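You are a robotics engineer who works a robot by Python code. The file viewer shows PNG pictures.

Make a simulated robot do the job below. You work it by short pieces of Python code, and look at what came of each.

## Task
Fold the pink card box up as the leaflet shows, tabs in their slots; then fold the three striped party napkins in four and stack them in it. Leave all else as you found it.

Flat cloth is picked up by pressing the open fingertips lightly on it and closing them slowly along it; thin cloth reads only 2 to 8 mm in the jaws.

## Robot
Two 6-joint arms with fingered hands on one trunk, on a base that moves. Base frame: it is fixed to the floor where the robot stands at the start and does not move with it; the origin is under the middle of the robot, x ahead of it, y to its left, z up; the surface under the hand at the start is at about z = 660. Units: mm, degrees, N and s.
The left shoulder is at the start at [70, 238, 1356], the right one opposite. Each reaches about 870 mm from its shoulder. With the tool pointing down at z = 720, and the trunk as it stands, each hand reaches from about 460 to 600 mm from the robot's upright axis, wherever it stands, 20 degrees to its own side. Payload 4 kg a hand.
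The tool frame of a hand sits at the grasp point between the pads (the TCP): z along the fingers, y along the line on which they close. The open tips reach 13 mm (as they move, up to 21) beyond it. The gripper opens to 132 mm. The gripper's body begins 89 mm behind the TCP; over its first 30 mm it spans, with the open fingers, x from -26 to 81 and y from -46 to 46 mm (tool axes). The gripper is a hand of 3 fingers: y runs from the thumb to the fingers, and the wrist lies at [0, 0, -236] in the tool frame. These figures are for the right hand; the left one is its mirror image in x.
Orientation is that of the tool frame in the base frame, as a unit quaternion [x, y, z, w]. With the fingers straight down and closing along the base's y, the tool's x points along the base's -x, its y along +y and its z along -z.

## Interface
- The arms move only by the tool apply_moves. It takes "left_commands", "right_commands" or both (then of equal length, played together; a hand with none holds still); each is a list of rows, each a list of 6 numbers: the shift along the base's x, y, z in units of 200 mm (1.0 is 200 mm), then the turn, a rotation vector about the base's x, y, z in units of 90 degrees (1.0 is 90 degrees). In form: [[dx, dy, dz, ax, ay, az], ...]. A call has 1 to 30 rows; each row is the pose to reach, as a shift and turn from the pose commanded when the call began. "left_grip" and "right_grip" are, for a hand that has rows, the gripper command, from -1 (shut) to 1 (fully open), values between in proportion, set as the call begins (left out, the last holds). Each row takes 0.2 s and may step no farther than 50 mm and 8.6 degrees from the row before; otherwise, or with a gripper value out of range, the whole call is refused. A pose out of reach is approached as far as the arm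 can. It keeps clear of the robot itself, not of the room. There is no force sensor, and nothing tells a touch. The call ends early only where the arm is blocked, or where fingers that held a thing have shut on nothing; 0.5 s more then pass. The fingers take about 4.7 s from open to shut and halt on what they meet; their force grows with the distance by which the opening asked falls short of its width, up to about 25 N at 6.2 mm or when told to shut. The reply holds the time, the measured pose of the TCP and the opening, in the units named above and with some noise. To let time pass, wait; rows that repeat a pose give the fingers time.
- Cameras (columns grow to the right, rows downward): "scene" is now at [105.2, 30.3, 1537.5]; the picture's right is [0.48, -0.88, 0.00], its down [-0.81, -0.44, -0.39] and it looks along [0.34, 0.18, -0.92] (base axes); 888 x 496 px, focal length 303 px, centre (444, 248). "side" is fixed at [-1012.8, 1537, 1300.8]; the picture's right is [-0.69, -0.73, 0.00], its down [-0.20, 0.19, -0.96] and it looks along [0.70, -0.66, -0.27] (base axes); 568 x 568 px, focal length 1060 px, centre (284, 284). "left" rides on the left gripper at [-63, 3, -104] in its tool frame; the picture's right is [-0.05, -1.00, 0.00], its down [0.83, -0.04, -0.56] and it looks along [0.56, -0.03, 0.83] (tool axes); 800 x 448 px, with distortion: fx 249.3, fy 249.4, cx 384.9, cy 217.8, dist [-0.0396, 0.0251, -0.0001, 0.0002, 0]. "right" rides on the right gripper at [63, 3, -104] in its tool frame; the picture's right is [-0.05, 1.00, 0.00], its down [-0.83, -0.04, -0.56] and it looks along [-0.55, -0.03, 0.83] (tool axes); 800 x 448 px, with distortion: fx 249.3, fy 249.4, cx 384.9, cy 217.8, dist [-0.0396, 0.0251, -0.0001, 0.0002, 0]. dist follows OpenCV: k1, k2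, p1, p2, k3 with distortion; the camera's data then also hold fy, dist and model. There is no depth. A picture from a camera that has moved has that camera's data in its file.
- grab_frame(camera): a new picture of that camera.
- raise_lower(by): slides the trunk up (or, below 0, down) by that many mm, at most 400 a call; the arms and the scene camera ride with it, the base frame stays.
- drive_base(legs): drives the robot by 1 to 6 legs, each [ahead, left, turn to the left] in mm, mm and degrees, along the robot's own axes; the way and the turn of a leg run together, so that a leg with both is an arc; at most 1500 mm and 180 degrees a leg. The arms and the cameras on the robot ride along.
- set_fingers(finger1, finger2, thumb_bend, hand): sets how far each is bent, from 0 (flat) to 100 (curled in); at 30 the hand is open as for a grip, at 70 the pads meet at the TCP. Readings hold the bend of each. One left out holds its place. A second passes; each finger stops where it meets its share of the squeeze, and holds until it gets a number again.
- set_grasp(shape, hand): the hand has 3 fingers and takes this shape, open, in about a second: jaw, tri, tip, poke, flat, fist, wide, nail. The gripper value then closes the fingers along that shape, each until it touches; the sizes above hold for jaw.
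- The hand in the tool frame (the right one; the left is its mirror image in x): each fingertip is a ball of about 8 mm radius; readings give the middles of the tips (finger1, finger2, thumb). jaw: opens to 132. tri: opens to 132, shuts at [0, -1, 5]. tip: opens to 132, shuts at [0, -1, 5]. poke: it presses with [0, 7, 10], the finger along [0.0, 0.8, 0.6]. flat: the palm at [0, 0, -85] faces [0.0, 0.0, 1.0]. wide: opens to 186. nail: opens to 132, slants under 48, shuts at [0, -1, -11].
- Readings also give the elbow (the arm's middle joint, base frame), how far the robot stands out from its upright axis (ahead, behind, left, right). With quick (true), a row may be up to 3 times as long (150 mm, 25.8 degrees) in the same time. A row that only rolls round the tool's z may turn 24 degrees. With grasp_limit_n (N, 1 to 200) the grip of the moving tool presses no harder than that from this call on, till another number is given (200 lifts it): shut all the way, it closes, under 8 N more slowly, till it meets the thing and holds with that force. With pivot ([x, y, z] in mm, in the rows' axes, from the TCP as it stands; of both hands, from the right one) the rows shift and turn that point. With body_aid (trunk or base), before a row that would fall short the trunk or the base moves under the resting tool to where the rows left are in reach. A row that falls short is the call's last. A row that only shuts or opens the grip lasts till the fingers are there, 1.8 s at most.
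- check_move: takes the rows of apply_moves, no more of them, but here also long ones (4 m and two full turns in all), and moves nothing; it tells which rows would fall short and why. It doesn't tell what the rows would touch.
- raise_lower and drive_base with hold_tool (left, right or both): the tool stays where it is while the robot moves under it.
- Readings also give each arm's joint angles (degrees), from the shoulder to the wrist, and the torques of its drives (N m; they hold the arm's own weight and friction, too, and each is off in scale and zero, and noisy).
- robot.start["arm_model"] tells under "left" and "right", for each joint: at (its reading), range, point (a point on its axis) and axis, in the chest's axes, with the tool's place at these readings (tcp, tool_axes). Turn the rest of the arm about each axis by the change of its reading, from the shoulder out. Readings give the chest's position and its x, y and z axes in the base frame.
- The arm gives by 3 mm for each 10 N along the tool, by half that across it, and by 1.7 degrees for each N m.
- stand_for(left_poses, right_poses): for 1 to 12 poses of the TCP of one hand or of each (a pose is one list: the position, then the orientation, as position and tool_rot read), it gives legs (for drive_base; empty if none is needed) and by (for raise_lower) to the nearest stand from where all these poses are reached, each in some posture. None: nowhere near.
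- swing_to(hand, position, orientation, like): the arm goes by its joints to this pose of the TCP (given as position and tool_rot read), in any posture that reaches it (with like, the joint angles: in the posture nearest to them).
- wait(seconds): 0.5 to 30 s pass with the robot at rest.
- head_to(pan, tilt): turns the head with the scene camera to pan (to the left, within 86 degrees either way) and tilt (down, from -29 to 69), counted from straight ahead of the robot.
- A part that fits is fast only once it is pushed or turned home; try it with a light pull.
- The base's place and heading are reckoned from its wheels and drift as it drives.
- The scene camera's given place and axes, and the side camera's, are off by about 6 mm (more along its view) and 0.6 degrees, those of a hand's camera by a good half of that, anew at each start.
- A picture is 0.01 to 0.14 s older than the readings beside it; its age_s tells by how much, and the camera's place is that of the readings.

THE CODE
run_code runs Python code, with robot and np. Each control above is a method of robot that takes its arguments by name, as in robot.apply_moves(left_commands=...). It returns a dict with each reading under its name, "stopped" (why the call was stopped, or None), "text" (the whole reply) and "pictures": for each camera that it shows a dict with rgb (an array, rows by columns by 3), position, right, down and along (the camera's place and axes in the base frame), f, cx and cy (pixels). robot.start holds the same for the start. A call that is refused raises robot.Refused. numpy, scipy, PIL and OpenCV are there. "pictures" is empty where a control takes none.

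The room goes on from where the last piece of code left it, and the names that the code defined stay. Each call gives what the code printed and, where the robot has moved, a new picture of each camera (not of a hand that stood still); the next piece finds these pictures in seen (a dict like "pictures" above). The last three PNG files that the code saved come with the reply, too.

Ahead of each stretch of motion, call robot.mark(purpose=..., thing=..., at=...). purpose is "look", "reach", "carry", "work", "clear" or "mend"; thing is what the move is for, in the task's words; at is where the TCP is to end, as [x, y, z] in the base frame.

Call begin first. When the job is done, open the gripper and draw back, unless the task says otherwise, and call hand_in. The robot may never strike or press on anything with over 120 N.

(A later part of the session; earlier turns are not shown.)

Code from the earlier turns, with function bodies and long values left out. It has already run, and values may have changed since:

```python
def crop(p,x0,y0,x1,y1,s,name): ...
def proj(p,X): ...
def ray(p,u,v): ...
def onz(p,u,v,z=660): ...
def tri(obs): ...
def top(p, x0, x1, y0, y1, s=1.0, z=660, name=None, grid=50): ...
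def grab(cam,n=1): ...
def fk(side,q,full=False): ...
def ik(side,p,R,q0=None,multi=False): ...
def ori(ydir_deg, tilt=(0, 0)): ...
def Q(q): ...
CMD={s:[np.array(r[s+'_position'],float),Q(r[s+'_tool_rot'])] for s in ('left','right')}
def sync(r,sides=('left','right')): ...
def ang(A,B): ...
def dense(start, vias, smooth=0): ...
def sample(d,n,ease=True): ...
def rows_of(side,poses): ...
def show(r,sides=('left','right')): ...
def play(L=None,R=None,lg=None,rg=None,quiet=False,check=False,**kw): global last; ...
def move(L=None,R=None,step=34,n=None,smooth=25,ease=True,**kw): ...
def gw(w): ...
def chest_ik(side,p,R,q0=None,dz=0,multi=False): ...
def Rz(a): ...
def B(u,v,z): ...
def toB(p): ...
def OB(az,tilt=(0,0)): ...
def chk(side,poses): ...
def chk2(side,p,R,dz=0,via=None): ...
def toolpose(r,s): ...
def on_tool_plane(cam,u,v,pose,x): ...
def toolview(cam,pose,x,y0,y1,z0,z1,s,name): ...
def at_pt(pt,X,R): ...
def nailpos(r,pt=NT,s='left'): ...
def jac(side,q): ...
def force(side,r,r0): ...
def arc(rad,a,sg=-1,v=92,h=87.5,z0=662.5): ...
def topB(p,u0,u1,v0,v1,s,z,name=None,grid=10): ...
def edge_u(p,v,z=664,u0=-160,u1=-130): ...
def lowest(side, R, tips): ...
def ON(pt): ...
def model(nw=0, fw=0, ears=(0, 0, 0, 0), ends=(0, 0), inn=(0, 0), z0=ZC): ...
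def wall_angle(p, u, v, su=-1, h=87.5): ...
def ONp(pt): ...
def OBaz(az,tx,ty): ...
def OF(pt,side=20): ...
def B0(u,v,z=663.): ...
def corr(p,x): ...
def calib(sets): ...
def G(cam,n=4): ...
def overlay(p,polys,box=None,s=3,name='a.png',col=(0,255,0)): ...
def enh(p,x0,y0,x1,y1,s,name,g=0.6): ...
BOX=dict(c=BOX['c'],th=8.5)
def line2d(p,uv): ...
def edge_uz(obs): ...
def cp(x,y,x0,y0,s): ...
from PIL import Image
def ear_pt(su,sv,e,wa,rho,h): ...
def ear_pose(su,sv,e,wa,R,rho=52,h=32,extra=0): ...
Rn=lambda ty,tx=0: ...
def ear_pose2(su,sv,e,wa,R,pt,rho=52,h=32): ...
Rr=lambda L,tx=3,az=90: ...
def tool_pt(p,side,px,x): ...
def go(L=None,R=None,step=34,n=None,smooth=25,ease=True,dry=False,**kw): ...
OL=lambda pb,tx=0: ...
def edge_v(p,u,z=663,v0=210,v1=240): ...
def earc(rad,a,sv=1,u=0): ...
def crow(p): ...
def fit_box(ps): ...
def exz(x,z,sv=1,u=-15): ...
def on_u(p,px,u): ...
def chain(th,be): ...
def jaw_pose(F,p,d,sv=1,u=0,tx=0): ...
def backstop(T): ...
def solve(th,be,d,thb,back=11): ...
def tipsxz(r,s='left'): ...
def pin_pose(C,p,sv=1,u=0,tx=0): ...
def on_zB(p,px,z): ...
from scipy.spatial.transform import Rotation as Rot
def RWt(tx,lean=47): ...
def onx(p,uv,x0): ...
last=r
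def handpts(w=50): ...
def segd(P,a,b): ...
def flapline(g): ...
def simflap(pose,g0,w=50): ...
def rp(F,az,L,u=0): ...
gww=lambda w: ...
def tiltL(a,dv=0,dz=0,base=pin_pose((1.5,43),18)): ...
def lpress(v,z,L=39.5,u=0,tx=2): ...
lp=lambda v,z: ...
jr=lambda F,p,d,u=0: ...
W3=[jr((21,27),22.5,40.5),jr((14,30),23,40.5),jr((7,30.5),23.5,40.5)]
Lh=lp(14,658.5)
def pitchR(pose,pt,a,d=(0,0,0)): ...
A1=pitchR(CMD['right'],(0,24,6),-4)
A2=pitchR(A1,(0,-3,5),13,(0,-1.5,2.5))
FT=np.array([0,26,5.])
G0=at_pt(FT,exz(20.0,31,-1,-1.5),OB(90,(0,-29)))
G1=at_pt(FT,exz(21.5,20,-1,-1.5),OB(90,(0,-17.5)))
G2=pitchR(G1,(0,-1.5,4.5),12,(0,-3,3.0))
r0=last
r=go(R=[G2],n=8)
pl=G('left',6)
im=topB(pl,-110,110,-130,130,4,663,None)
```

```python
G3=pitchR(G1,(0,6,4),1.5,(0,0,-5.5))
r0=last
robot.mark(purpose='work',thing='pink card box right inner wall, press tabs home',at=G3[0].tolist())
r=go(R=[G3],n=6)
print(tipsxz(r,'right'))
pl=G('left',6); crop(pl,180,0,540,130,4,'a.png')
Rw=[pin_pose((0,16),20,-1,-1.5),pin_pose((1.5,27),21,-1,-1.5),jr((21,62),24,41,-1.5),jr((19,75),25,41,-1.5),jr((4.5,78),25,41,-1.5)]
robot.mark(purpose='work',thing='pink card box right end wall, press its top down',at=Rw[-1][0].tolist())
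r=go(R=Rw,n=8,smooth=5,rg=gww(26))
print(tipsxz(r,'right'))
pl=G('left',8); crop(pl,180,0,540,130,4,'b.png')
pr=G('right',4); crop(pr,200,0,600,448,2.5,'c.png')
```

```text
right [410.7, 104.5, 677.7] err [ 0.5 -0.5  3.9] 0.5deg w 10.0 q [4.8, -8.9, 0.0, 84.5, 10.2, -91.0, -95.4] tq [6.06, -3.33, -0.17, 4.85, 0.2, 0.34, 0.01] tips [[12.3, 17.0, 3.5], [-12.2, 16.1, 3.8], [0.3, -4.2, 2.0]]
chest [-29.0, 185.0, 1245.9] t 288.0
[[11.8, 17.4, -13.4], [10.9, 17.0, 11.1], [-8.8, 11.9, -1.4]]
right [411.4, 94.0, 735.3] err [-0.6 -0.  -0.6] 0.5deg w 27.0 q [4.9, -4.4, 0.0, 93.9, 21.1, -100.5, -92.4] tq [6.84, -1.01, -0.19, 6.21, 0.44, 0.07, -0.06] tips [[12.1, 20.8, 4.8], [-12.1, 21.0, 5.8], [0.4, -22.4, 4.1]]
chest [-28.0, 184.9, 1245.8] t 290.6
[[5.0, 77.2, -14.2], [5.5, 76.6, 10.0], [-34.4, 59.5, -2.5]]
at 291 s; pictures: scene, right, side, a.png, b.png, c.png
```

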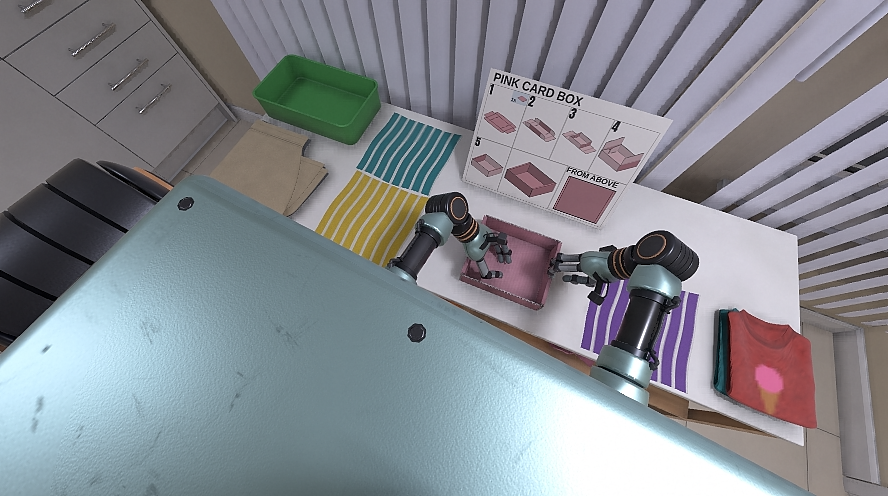

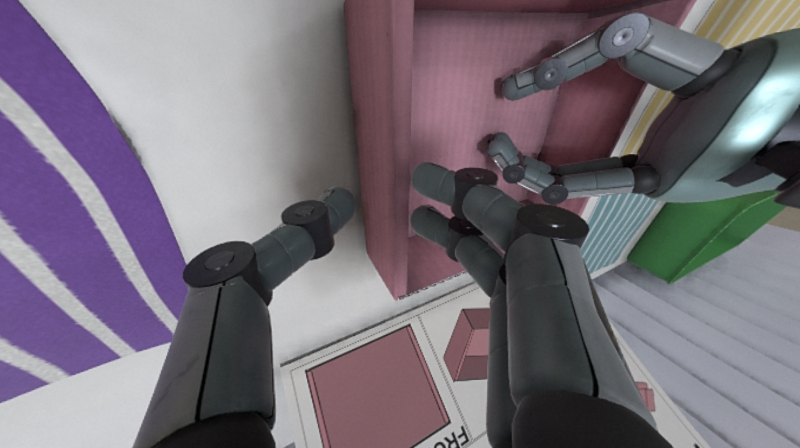

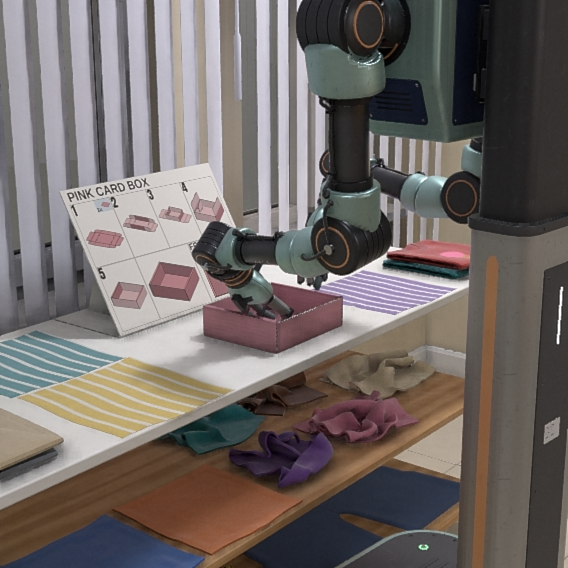

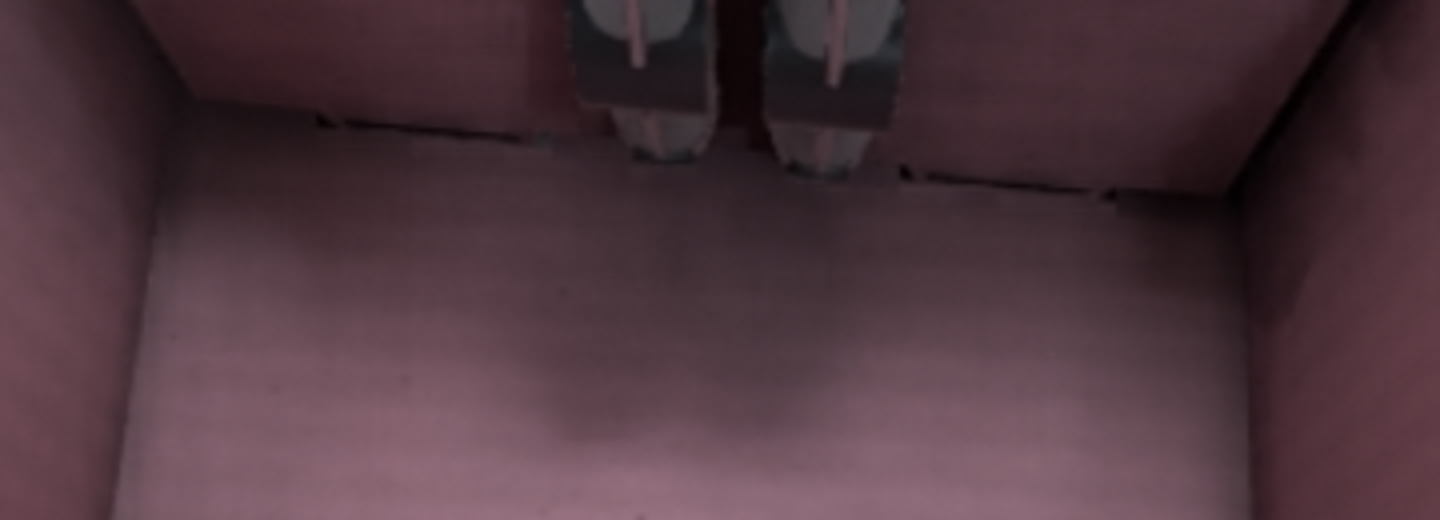

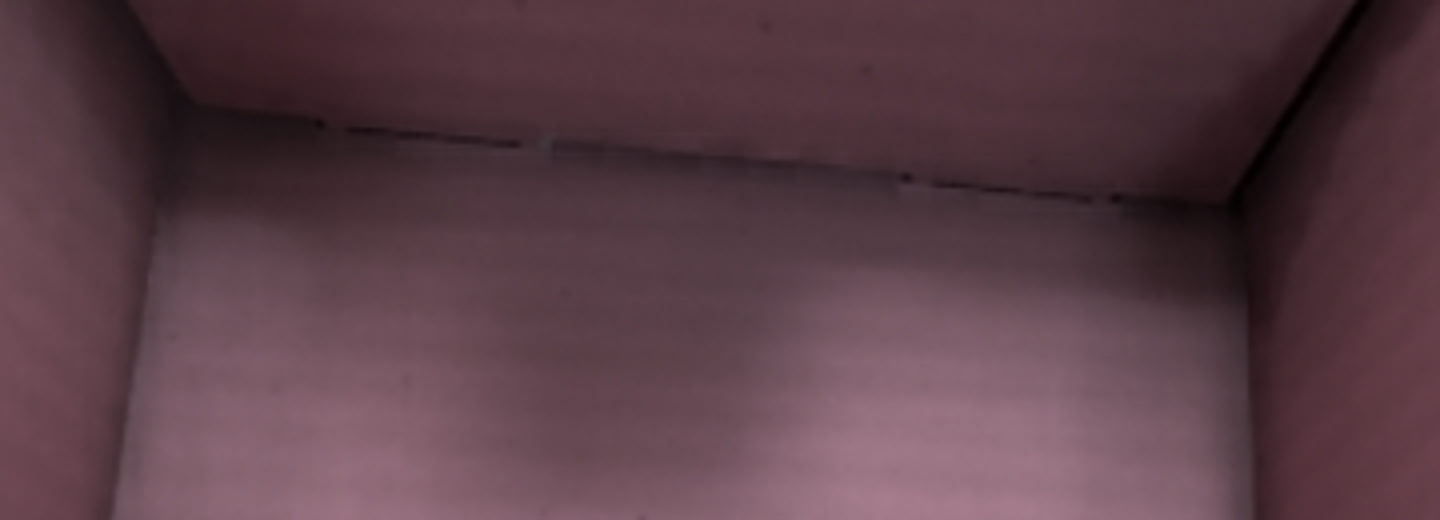

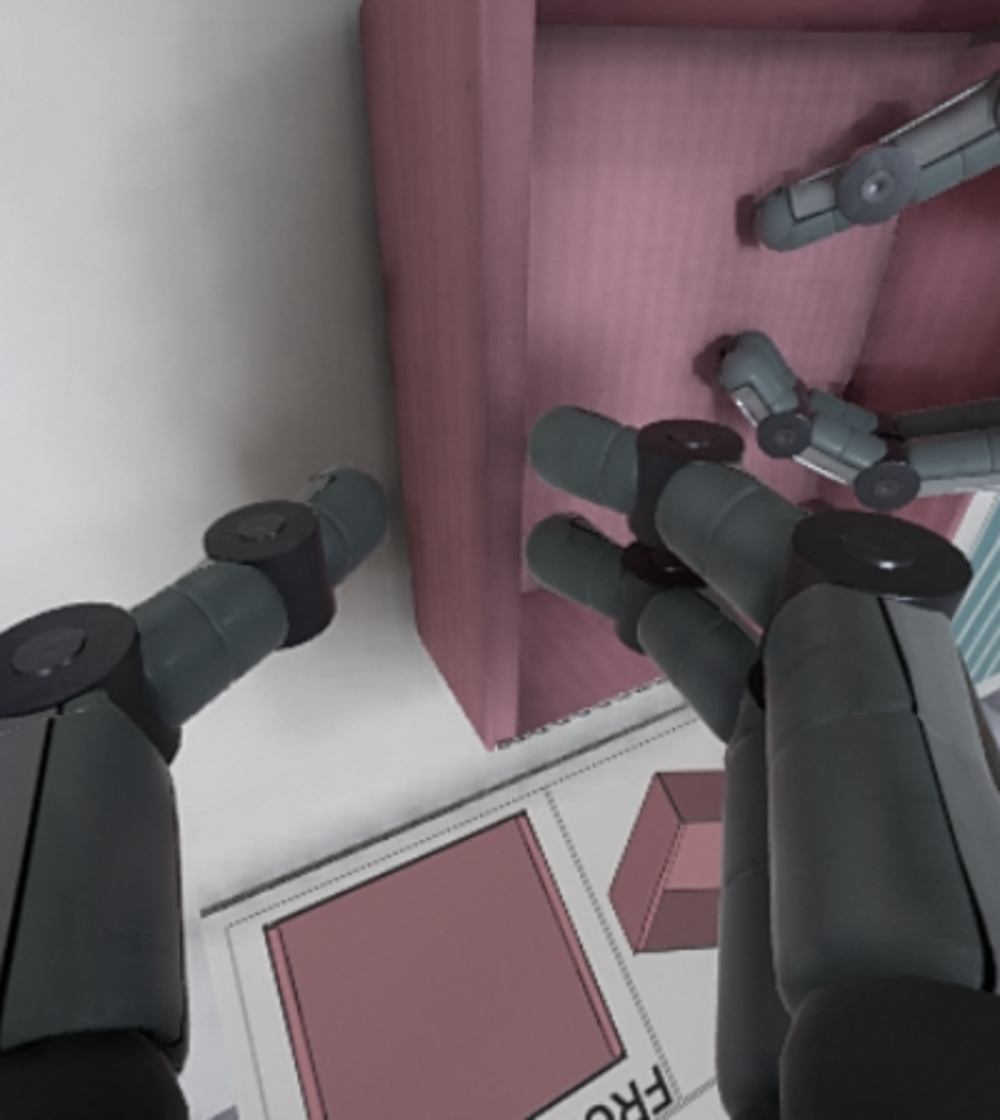

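```python
for px in [(200+487/2.5,450/2.5),(200+527/2.5,450/2.5)]:
    print([ tuple(np.round([102.5+X[1],X[2]-662.5,X[0]],1).tolist()) for X in [toB(onz(pr,px[0],px[1],z)) for z in (722,725)]])
xs=102.5+toB(onz(pr,200+507/2.5,180,724))[1]; print('strip middle x',xs)
Rw=[jr((xs+1.5,72),25,43,-1.5),jr((xs+1.5,61.5),25,43,-1.5)]
r0=last
robot.mark(purpose='work',thing='pink card box right end wall, press its top down',at=Rw[-1][0].tolist())
r=go(R=Rw,n=4,smooth=2)
print('F R',Rz(-BOX['th'])@force('right',r,r0),tipsxz(r,'right'))
pl=G('left',8); crop(pl,180,0,540,130,4,'a.png'); crop(pl,260,320,520,420,5,'b.png')
```

```text
[(-3.7, 59.5, -7.6), (-5.2, 62.5, -9.2)]
[(6.1, 59.5, -5.2), (4.3, 62.5, -6.9)]
strip middle x 0.03548202060628114
right [412.5, 90.3, 724.6] err [-0.2  0.1  5.6] 1.0deg w 28.1 q [5.2, -3.2, 0.0, 91.3, 22.8, -98.3, -93.3] tq [4.95, 0.09, -0.02, 2.82, -0.84, 0.81, 0.03] tips [[12.3, 23.2, 5.1], [-12.2, 21.9, 5.6], [0.4, -22.4, 4.1]]
chest [-29.8, 185.0, 1246.0] t 291.9
F R [-4.78366531 -0.12863219 12.9       ] [[3.3, 67.5, -14.0], [2.4, 66.7, 10.5], [-38.1, 48.7, -1.9]]
at 292 s; pictures: scene, right, side, a.png, b.png
```

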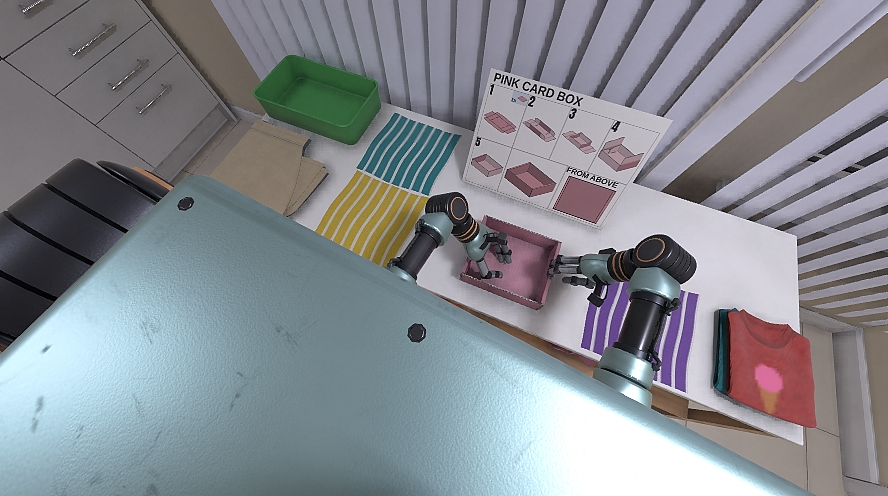

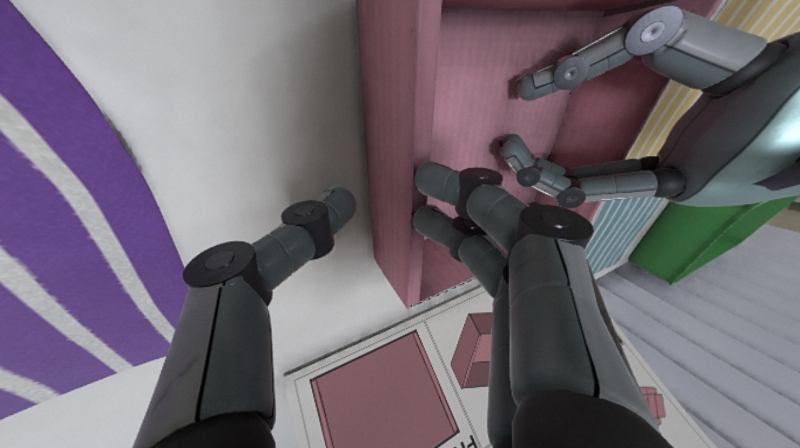

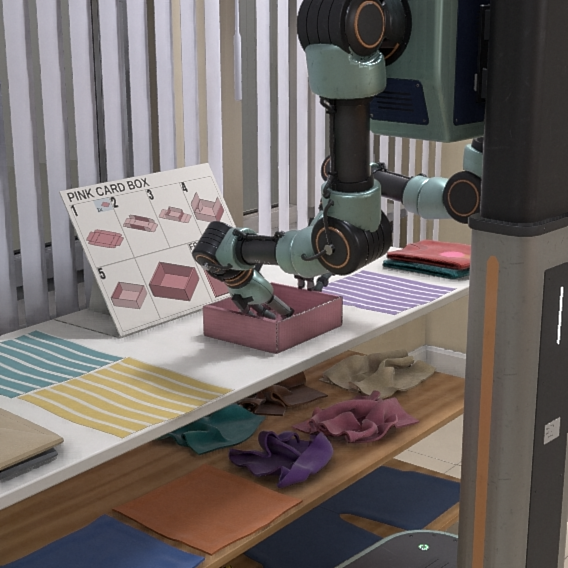

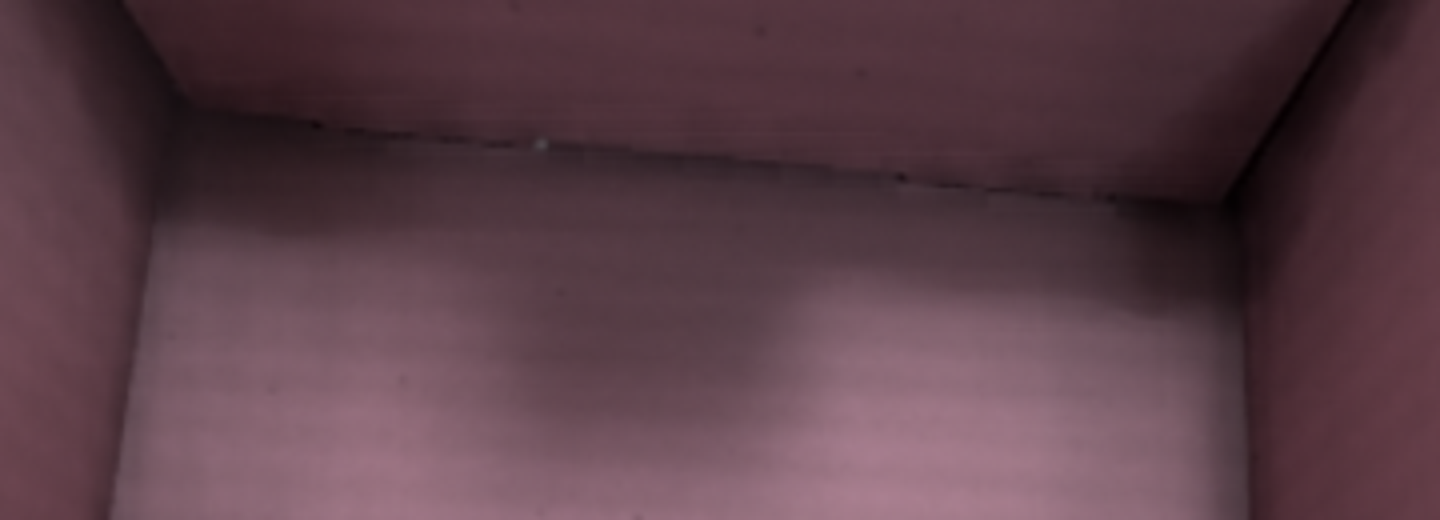

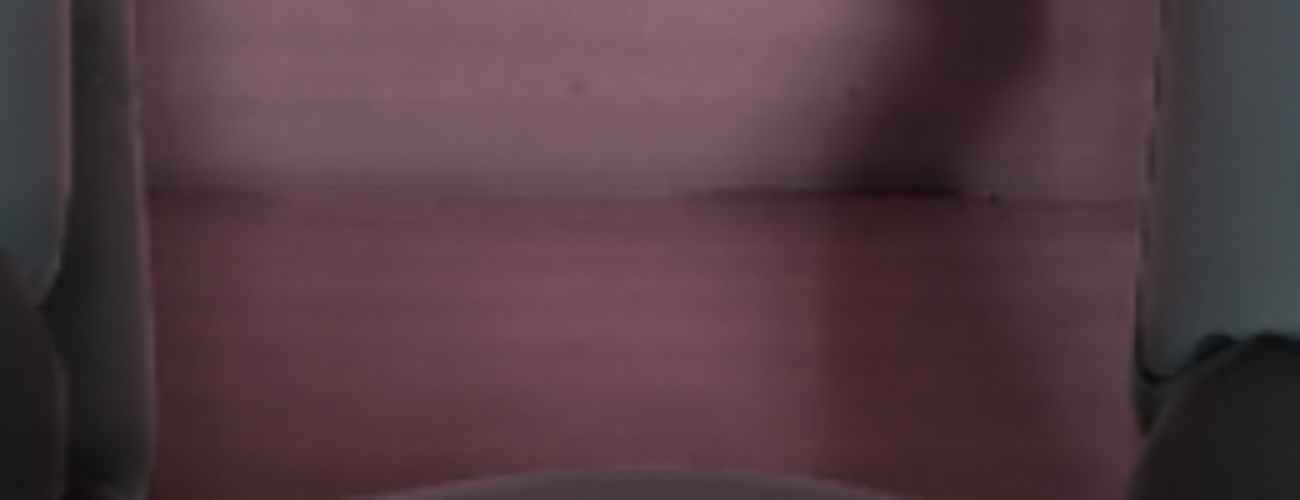

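```python
print([j['range'] for j in robot.start['arm_model']['right']['joints']] if 'joints' in robot.start['arm_model']['right'] else robot.start['arm_model']['right'])
bx,by,bh=last['robot x, y, heading']
def RF(a,l,z): return Rz(bh)@np.array([a,l,0.])+np.array([bx,by,z])
for dz in (-140,-60,0,60,110):
    row=[]
    for a in (350,420,490,560,630):
        best=None
        for l in (190,175,160,145,130,115,100,80,60):
            p=RF(a,-l,668); R=Rz(bh)@ori(0,(0,0))
            t=chk('right',[(RF(a,-230,720-dz),R),(p-[0,0,dz],R)])
            if 'short' in t: break
            best=(l,chest_ik('right',p-[0,0,dz],R,multi=True)[1][[0,1,3]].round().astype(int).tolist())
        row.append((a,best))
    print(dz,row)
```

```text
{'at': [2.71, 0.0, 0.0, 88.02, 0.03, -90.62, -89.93], 'range': [[-66.0, 170.0], [-23.0, 147.0], [0.0, 0.0], [2.0, 144.0], [-164.0, 164.0], [-115.0, 115.0], [-172.0, 172.0]], 'point': [[67.9, -169.3, 0.4], [67.9, -239.1, 0.3], [72.6, -238.9, -95.7], [113.5, -238.7, -318.4], [214.8, -238.7, -346.9], [429.3, -238.7, -343.8], [429.5, -238.6, -398.8]], 'axis': [[0.0, -1.0, -0.001], [-0.9988, 0.0, -0.0489], [0.0, 0.0, 0.0], [0.0, -1.0, -0.0011], [0.9999, 0.0, 0.0144], [0.0, -1.0, -0.0016], [0.0035, 0.0016, -1.0]], 'slides': [False, False, False, False, False, False, False], 'tcp': [430.1, -238.3, -580.1], 'tool_axes': [[-1.0, 0.0012, -0.0035], [0.0012, 1.0, 0.0016], [0.0035, 0.0016, -1.0]]}
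-140 [(350, None), (420, None), (490, None), (560, (145, [30, -12, 74])), (630, (60, [53, -17, 32]))]
-60 [(350, None), (420, (190, [2, -9, 99])), (490, (175, [15, -9, 83])), (560, (130, [30, -12, 60])), (630, (115, [58, -11, 11]))]
0 [(350, (190, [-11, -10, 101])), (420, (190, [2, -8, 89])), (490, (175, [15, -8, 72])), (560, (100, [35, -14, 40])), (630, None)]
60 [(350, (190, [-9, -8, 89])), (420, (175, [4, -8, 75])), (490, (160, [19, -9, 55])), (560, (160, [45, -7, 11])), (630, None)]
110 [(350, (175, [-6, -8, 76])), (420, (160, [8, -9, 60])), (490, (100, [33, -13, 20])), (560, None), (630, None)]
at 292 s; pictures: scene, side
```

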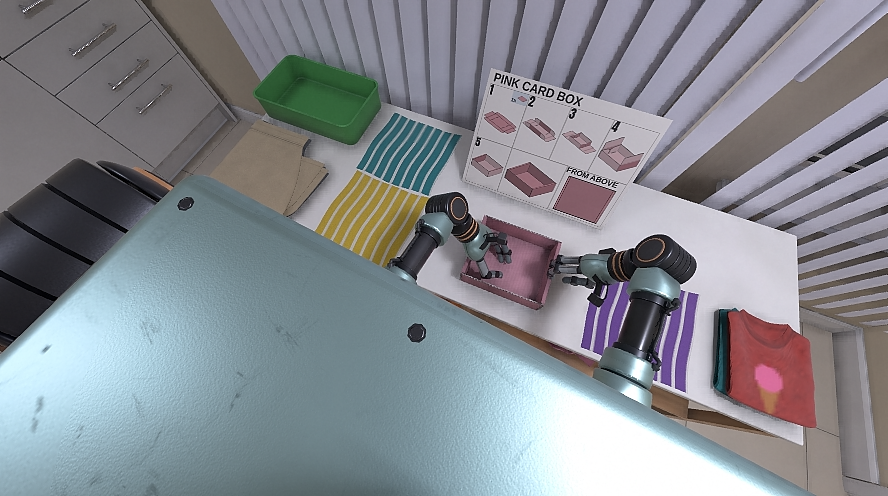

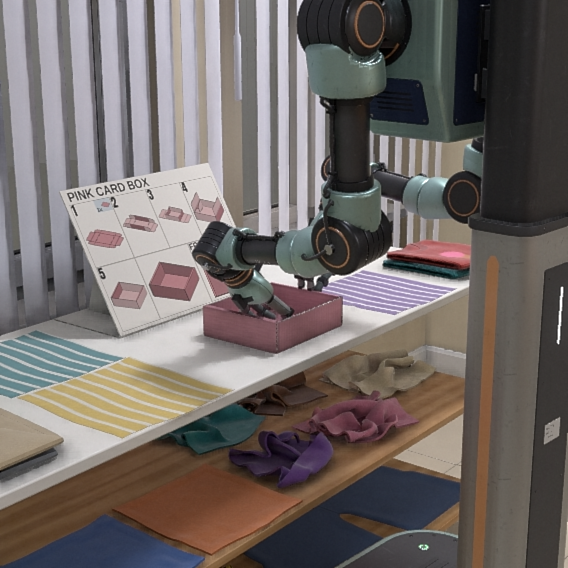

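```python
def minlat(a,z,dz,az=0,tilt=(0,0)):
    best=None; R=Rz(bh)@ori(az,tilt)
    for l in (190,160,130,105,85,65,45,20,0):
        p=RF(a,-l,z-dz)
        t=chk('right',[(RF(520,-230,max(z-dz,720)),R),(RF(a,-230,z-dz),R),(p,R)])
        if 'short' in t: break
        best=(l,chest_ik('right',p,R,multi=True)[1][[0,1,3,5]].round().astype(int).tolist())
    return best
for dz in (-60,-110,-160,-220):
    for z in (668,790):
        print(dz,z,[(a,minlat(a,z,dz)) for a in (540,575,610,645,680)])
```

```text
-60 668 [(540, (160, [25, -10, 69, -94])), (575, (105, [35, -14, 51, -87])), (610, (45, [57, -17, 11, -69])), (645, None), (680, None)]
-60 790 [(540, None), (575, None), (610, None), (645, None), (680, None)]
-110 668 [(540, (160, [25, -11, 77, -102])), (575, (130, [33, -13, 64, -98])), (610, (65, [46, -17, 40, -87])), (645, (85, [62, -14, 11, -74])), (680, None)]
-110 790 [(540, None), (575, None), (610, None), (645, None), (680, None)]
-160 668 [(540, (160, [27, -12, 83, -110])), (575, (130, [34, -14, 71, -106])), (610, (85, [44, -17, 53, -98])), (645, (45, [67, -18, 11, -79])), (680, (190, [68, -4, 11, -78]))]
-160 790 [(540, None), (575, None), (610, None), (645, None), (680, None)]
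-220 668 [(540, None), (575, None), (610, None), (645, None), (680, None)]
-220 790 [(540, None), (575, None), (610, None), (645, None), (680, None)]
at 292 s; pictures: scene, side
```

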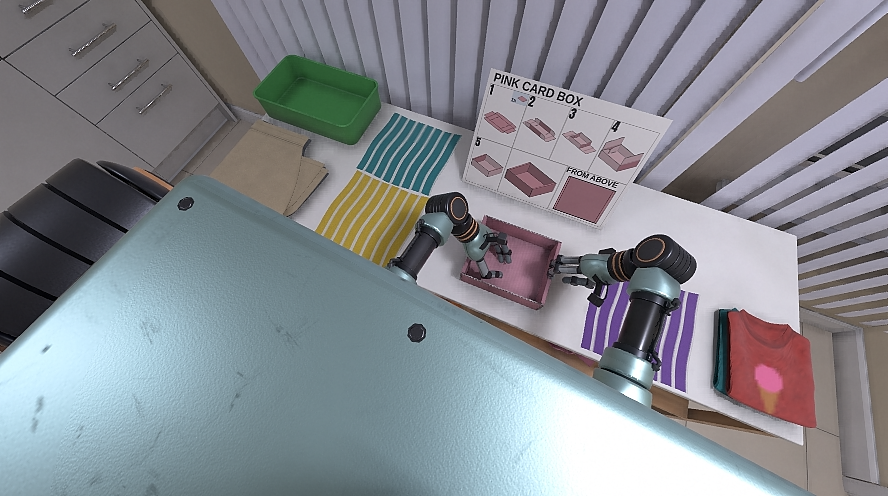

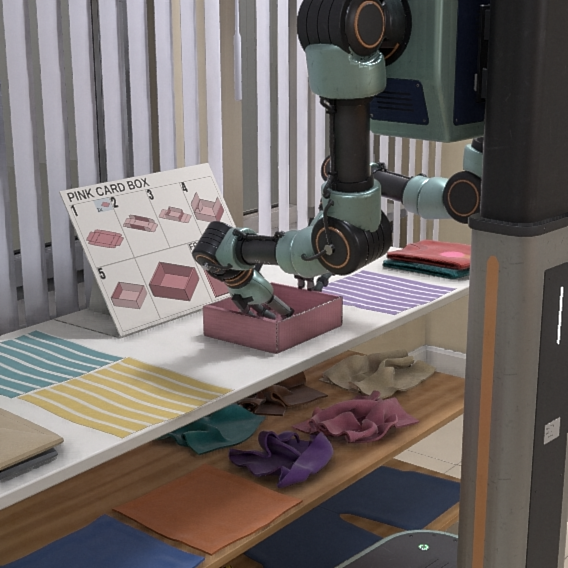

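```python
pl=G('left',3); ps=G('scene',4)
for px in [(767,115),(799,100),(785,45)]: print(px,onz(pl,px[0],px[1],0).round())
TT=8.4
def NTf(p): return (Rz(-TT)@np.array([p[0],p[1],0.]))[:2]
def NT2(n,t,z): return Rz(TT)@np.array([n,t,z],float)
def topT(p,n0,n1,t0,t1,s,z,name=None,grid=20):
    sv=dict(BOX); BOX['c']=np.zeros(2); BOX['th']=TT
    try: return topB(p,n0,n1,t0,t1,s,z,name,grid)
    finally: BOX.update(sv)
topT(ps,-700,300,-1000,300,0.8,0,'a.png',100)
topT(ps,250,760,-480,300,1.6,662,'b.png',20)
pd=G('side',3); Image.fromarray(pd['rgb']).resize((1136,1136),Image.BICUBIC).save('c.png')
```

```text
(767, 115) [-976. -521.    0.]
(799, 100) [-1069.  -593.     0.]
(785, 45) [-1015.  -806.     0.]
at 292 s; pictures: a.png, b.png, c.png
```

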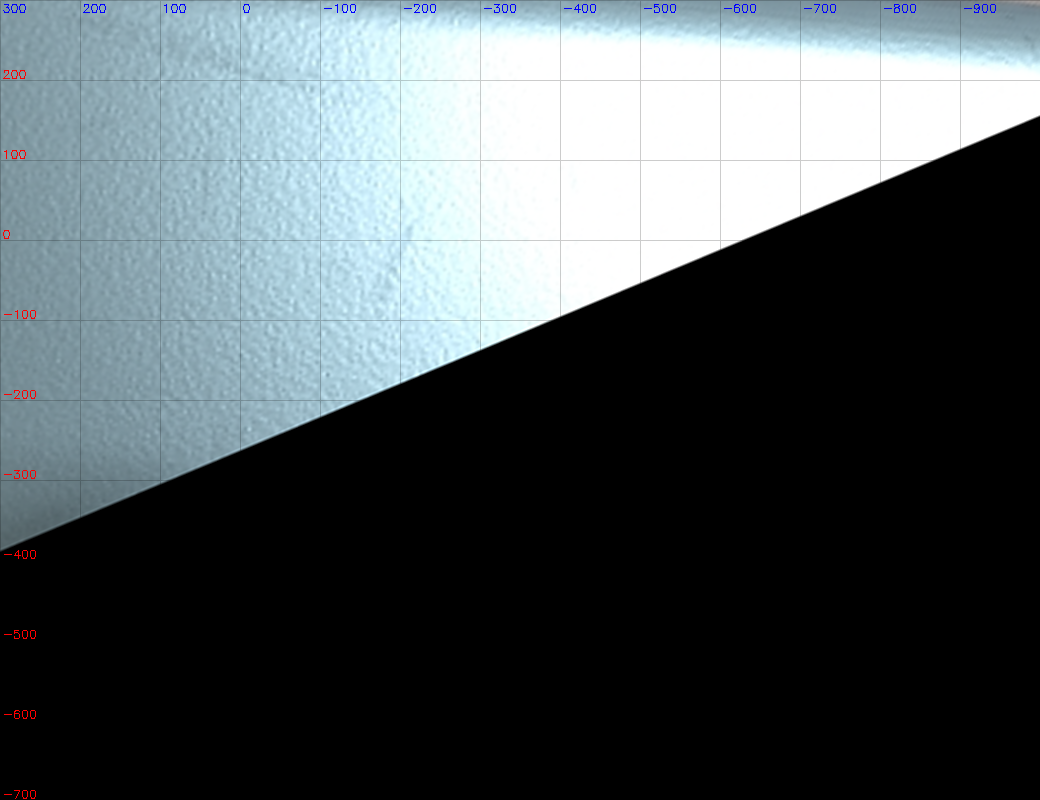

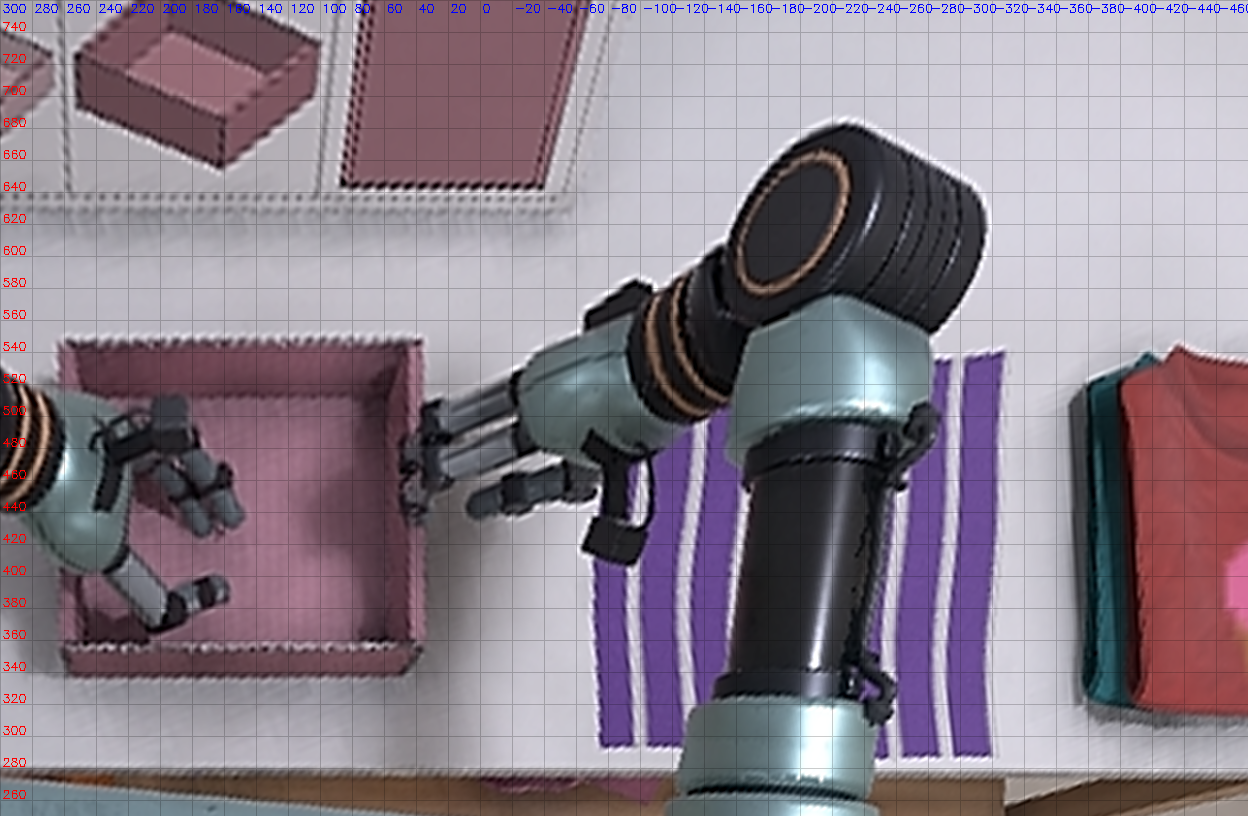

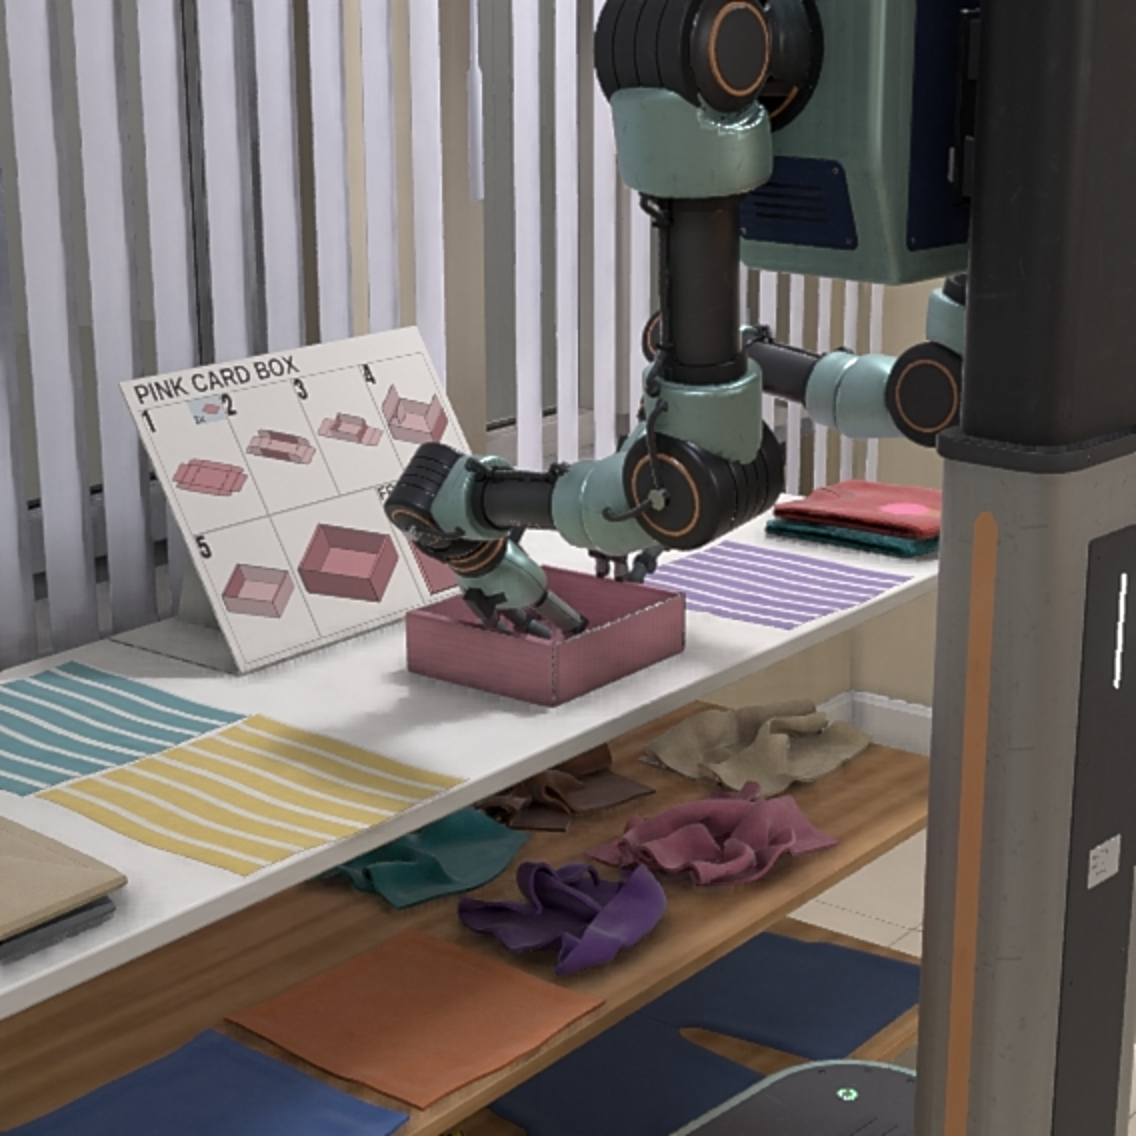

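```python
def stand(r=None):
    r=r or last; return r['robot x, y, heading']
def RFp(a,l,z,az=0,tilt=(0,0),st=None):
    x,y,h=st or stand(); return (Rz(h)@np.array([a,l,0.])+np.array([x,y,z]),Rz(h)@ori(az,tilt))
pL,RL=CMD['left']; pR,RR=CMD['right']; d=lambda u,v,z: Rz(BOX['th'])@np.array([u,v,z],float)
Lw=[(pL+d(0,1,16),RL),(pL+d(0,38,78),RL),RFp(450,165,785,0,(-4,8))]
Rw=[(pR+d(0,-2,14),RR),(pR+d(0,-14,45),RR),RFp(450,-165,785,0,(-4,-8))]
go(L=Lw,R=Rw,smooth=10,dry=True)
robot.mark(purpose='clear',thing='pink card box',at=Rw[-1][0].tolist())
r=go(L=Lw,R=Rw,smooth=10,lg=gw(36),rg=gww(36))
ps=G('scene',6); topT(ps,250,760,-480,300,1.6,662,'b.png',20); crop(ps,440,190,600,330,7,'a.png')
```

```text
in reach, 16 rows
left [415.6, 372.6, 784.4] err [-0.5  1.  -0.6] 0.6deg w 37.0 q [4.9, -8.7, 0.0, 106.4, -0.6, -107.0, 0.6] tq [9.74, -2.45, 0.48, 3.89, 0.14, -0.01, -0.02] tips [[-12.4, 26.1, 5.1], [11.0, 26.0, 4.5], [0.4, -26.8, 4.4]]
right [432.0, 42.2, 784.0] err [-0.2  0.2 -1. ] 0.4deg w 35.9 q [4.8, -8.7, 0.0, 106.4, -0.7, -106.9, -0.1] tq [6.8, -2.49, 0.04, 6.17, 0.1, 0.07, -0.1] tips [[11.7, 26.3, 5.0], [-11.9, 26.0, 5.1], [0.2, -26.3, 3.9]]
chest [-24.0, 185.5, 1245.6] t 296.2
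at 296 s; pictures: scene, right, left, side, b.png, a.png
```

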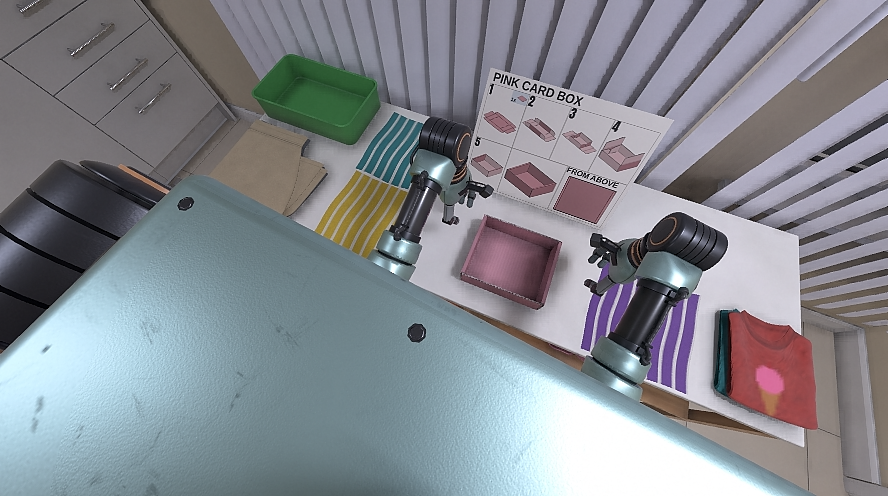

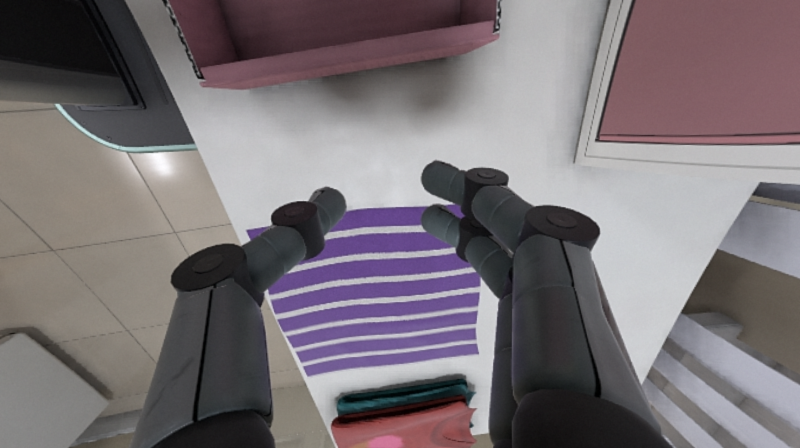

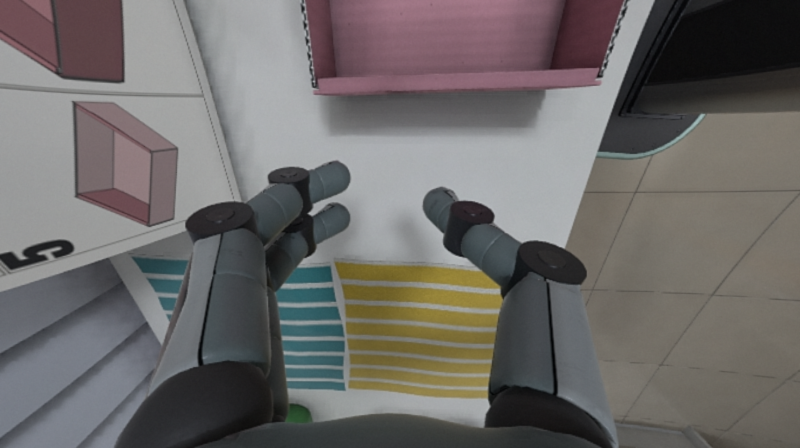

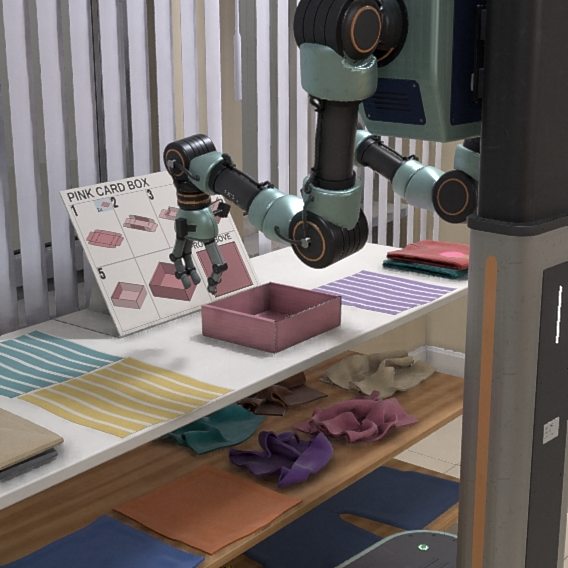

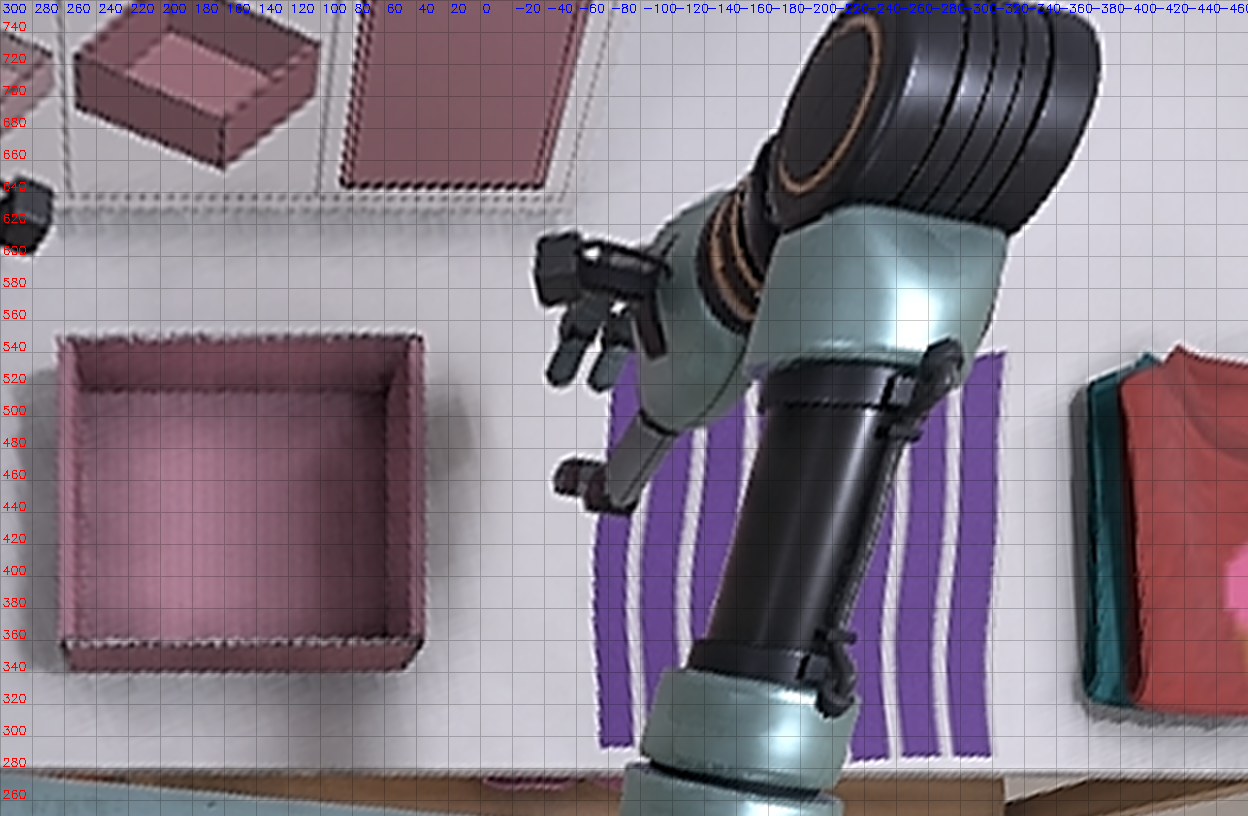

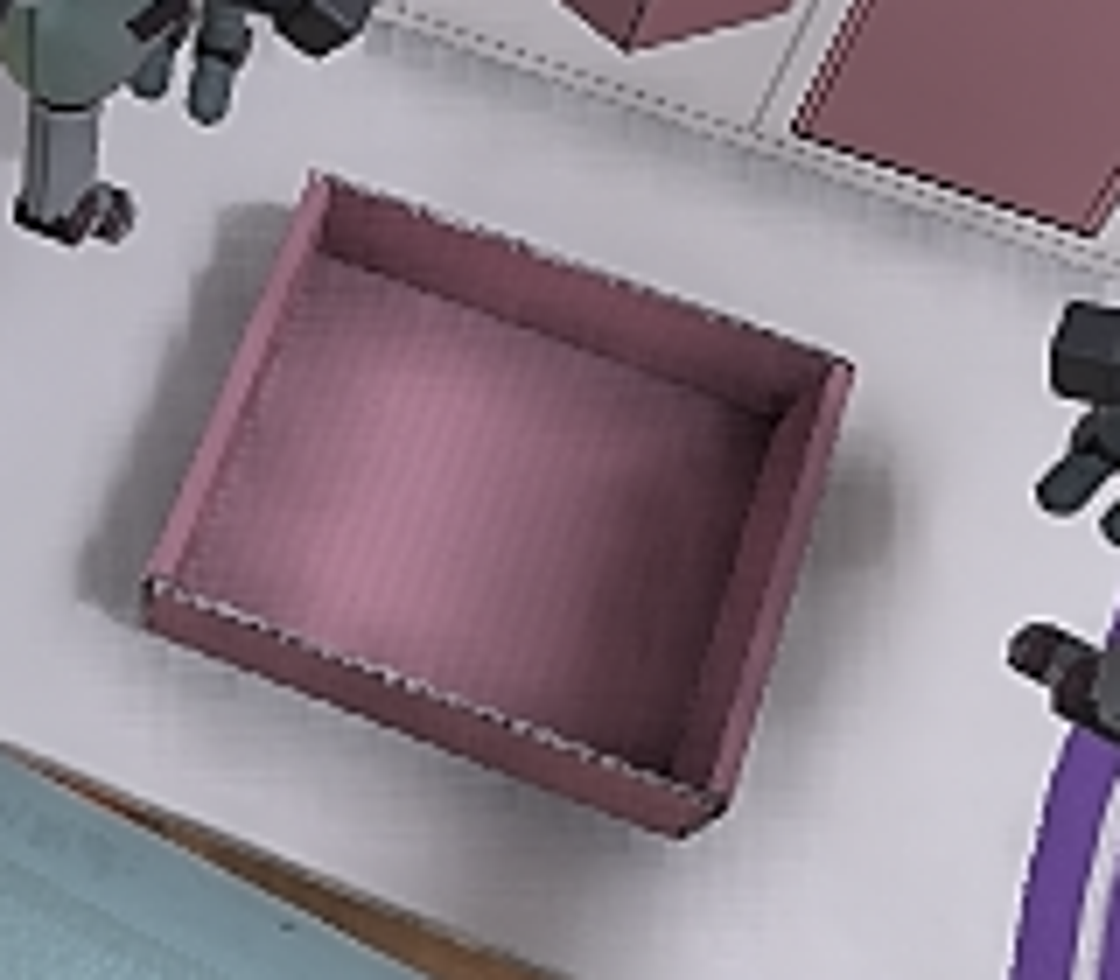

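```python
pr=G('right',2)
for px in [(22,335),(108,402),(65,447)]: print(px,[onz(pr,px[0],px[1],z).round() for z in (0,300)])
def drive_to(n,t,h=TT,**kw):
    global last
    x,y,h0=stand(); D=NT2(n,t,0)-np.array([x,y,0]); dh=h-h0; k=1/np.sinc(np.radians(dh)/2/np.pi)
    L=Rz(-(h0+dh/2))@D*k; leg=[round(float(L[0]),1),round(float(L[1]),1),round(float(dh),2)]
    if kw.pop('dry',False): print(leg); return
    r=robot.drive_base(legs=[leg],**kw); last=r
    x1,y1,h1=stand(); M=Rz(h1-h0)
    if not kw.get('hold_tool'):
        for s in ('left','right'): CMD[s]=[M@(CMD[s][0]-[x,y,0])+[x1,y1,0],M@CMD[s][1]]
    print('leg',leg,'now',NTf([x1,y1]).round(1),h1,r['stopped']); show(r); return r
drive_to(-143,-197,dry=True)
```

```text
(22, 335) [array([-1102.,  -849.,     0.]), array([-590., -534.,  300.])]
(108, 402) [array([-1023., -1392.,     0.]), array([-537., -895.,  300.])]
(65, 447) [array([-1357., -1729.,    -0.]), array([ -759., -1119.,   300.])]
[-126.2, -390.4, 5.6]
at 296 s; pictures: none, as the robot has not moved
```

```python
robot.mark(purpose='reach',thing='purple striped napkin',at=NT2(415,-302,700).tolist())
r=drive_to(-143,-197)
ps=G('scene',6); topT(ps,250,620,-400,20,3,662.5,'a.png',20)
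pr=G('right',3); pl=G('left',3)
a=topT(pr,250,620,-400,20,1.6,662.5,None,20); b=topT(pl,250,620,-400,20,1.6,662.5,None,20)
Image.fromarray(np.hstack([b,a])).save('b.png')
```

```text
leg [-126.2, -390.4, 5.6] now [-144.3 -194. ] 8.8 None
left [308.5, 17.9, 785.0] err [ 3.5 -0.9  0. ] 0.4deg w 37.0 q [4.9, -8.7, 0.0, 106.5, -0.7, -107.0, 0.6] tq [9.7, -2.41, 0.51, 3.82, 0.09, 0.03, -0.03] tips [[-12.4, 26.1, 5.1], [11.0, 26.0, 4.5], [0.4, -26.8, 4.4]]
right [358.3, -309.0, 784.5] err [ 2.8 -1.7 -0.5] 0.3deg w 35.9 q [4.8, -8.9, 0.0, 106.5, -1.2, -107.1, -0.2] tq [7.09, -2.35, 0.14, 5.88, 0.2, 0.09, -0.02] tips [[11.7, 26.3, 5.0], [-11.9, 26.0, 5.1], [0.2, -26.3, 3.9]]
chest [-109.7, -213.8, 1245.6] t 299.1
at 299 s; pictures: scene, right, left, side, a.png, b.png
```

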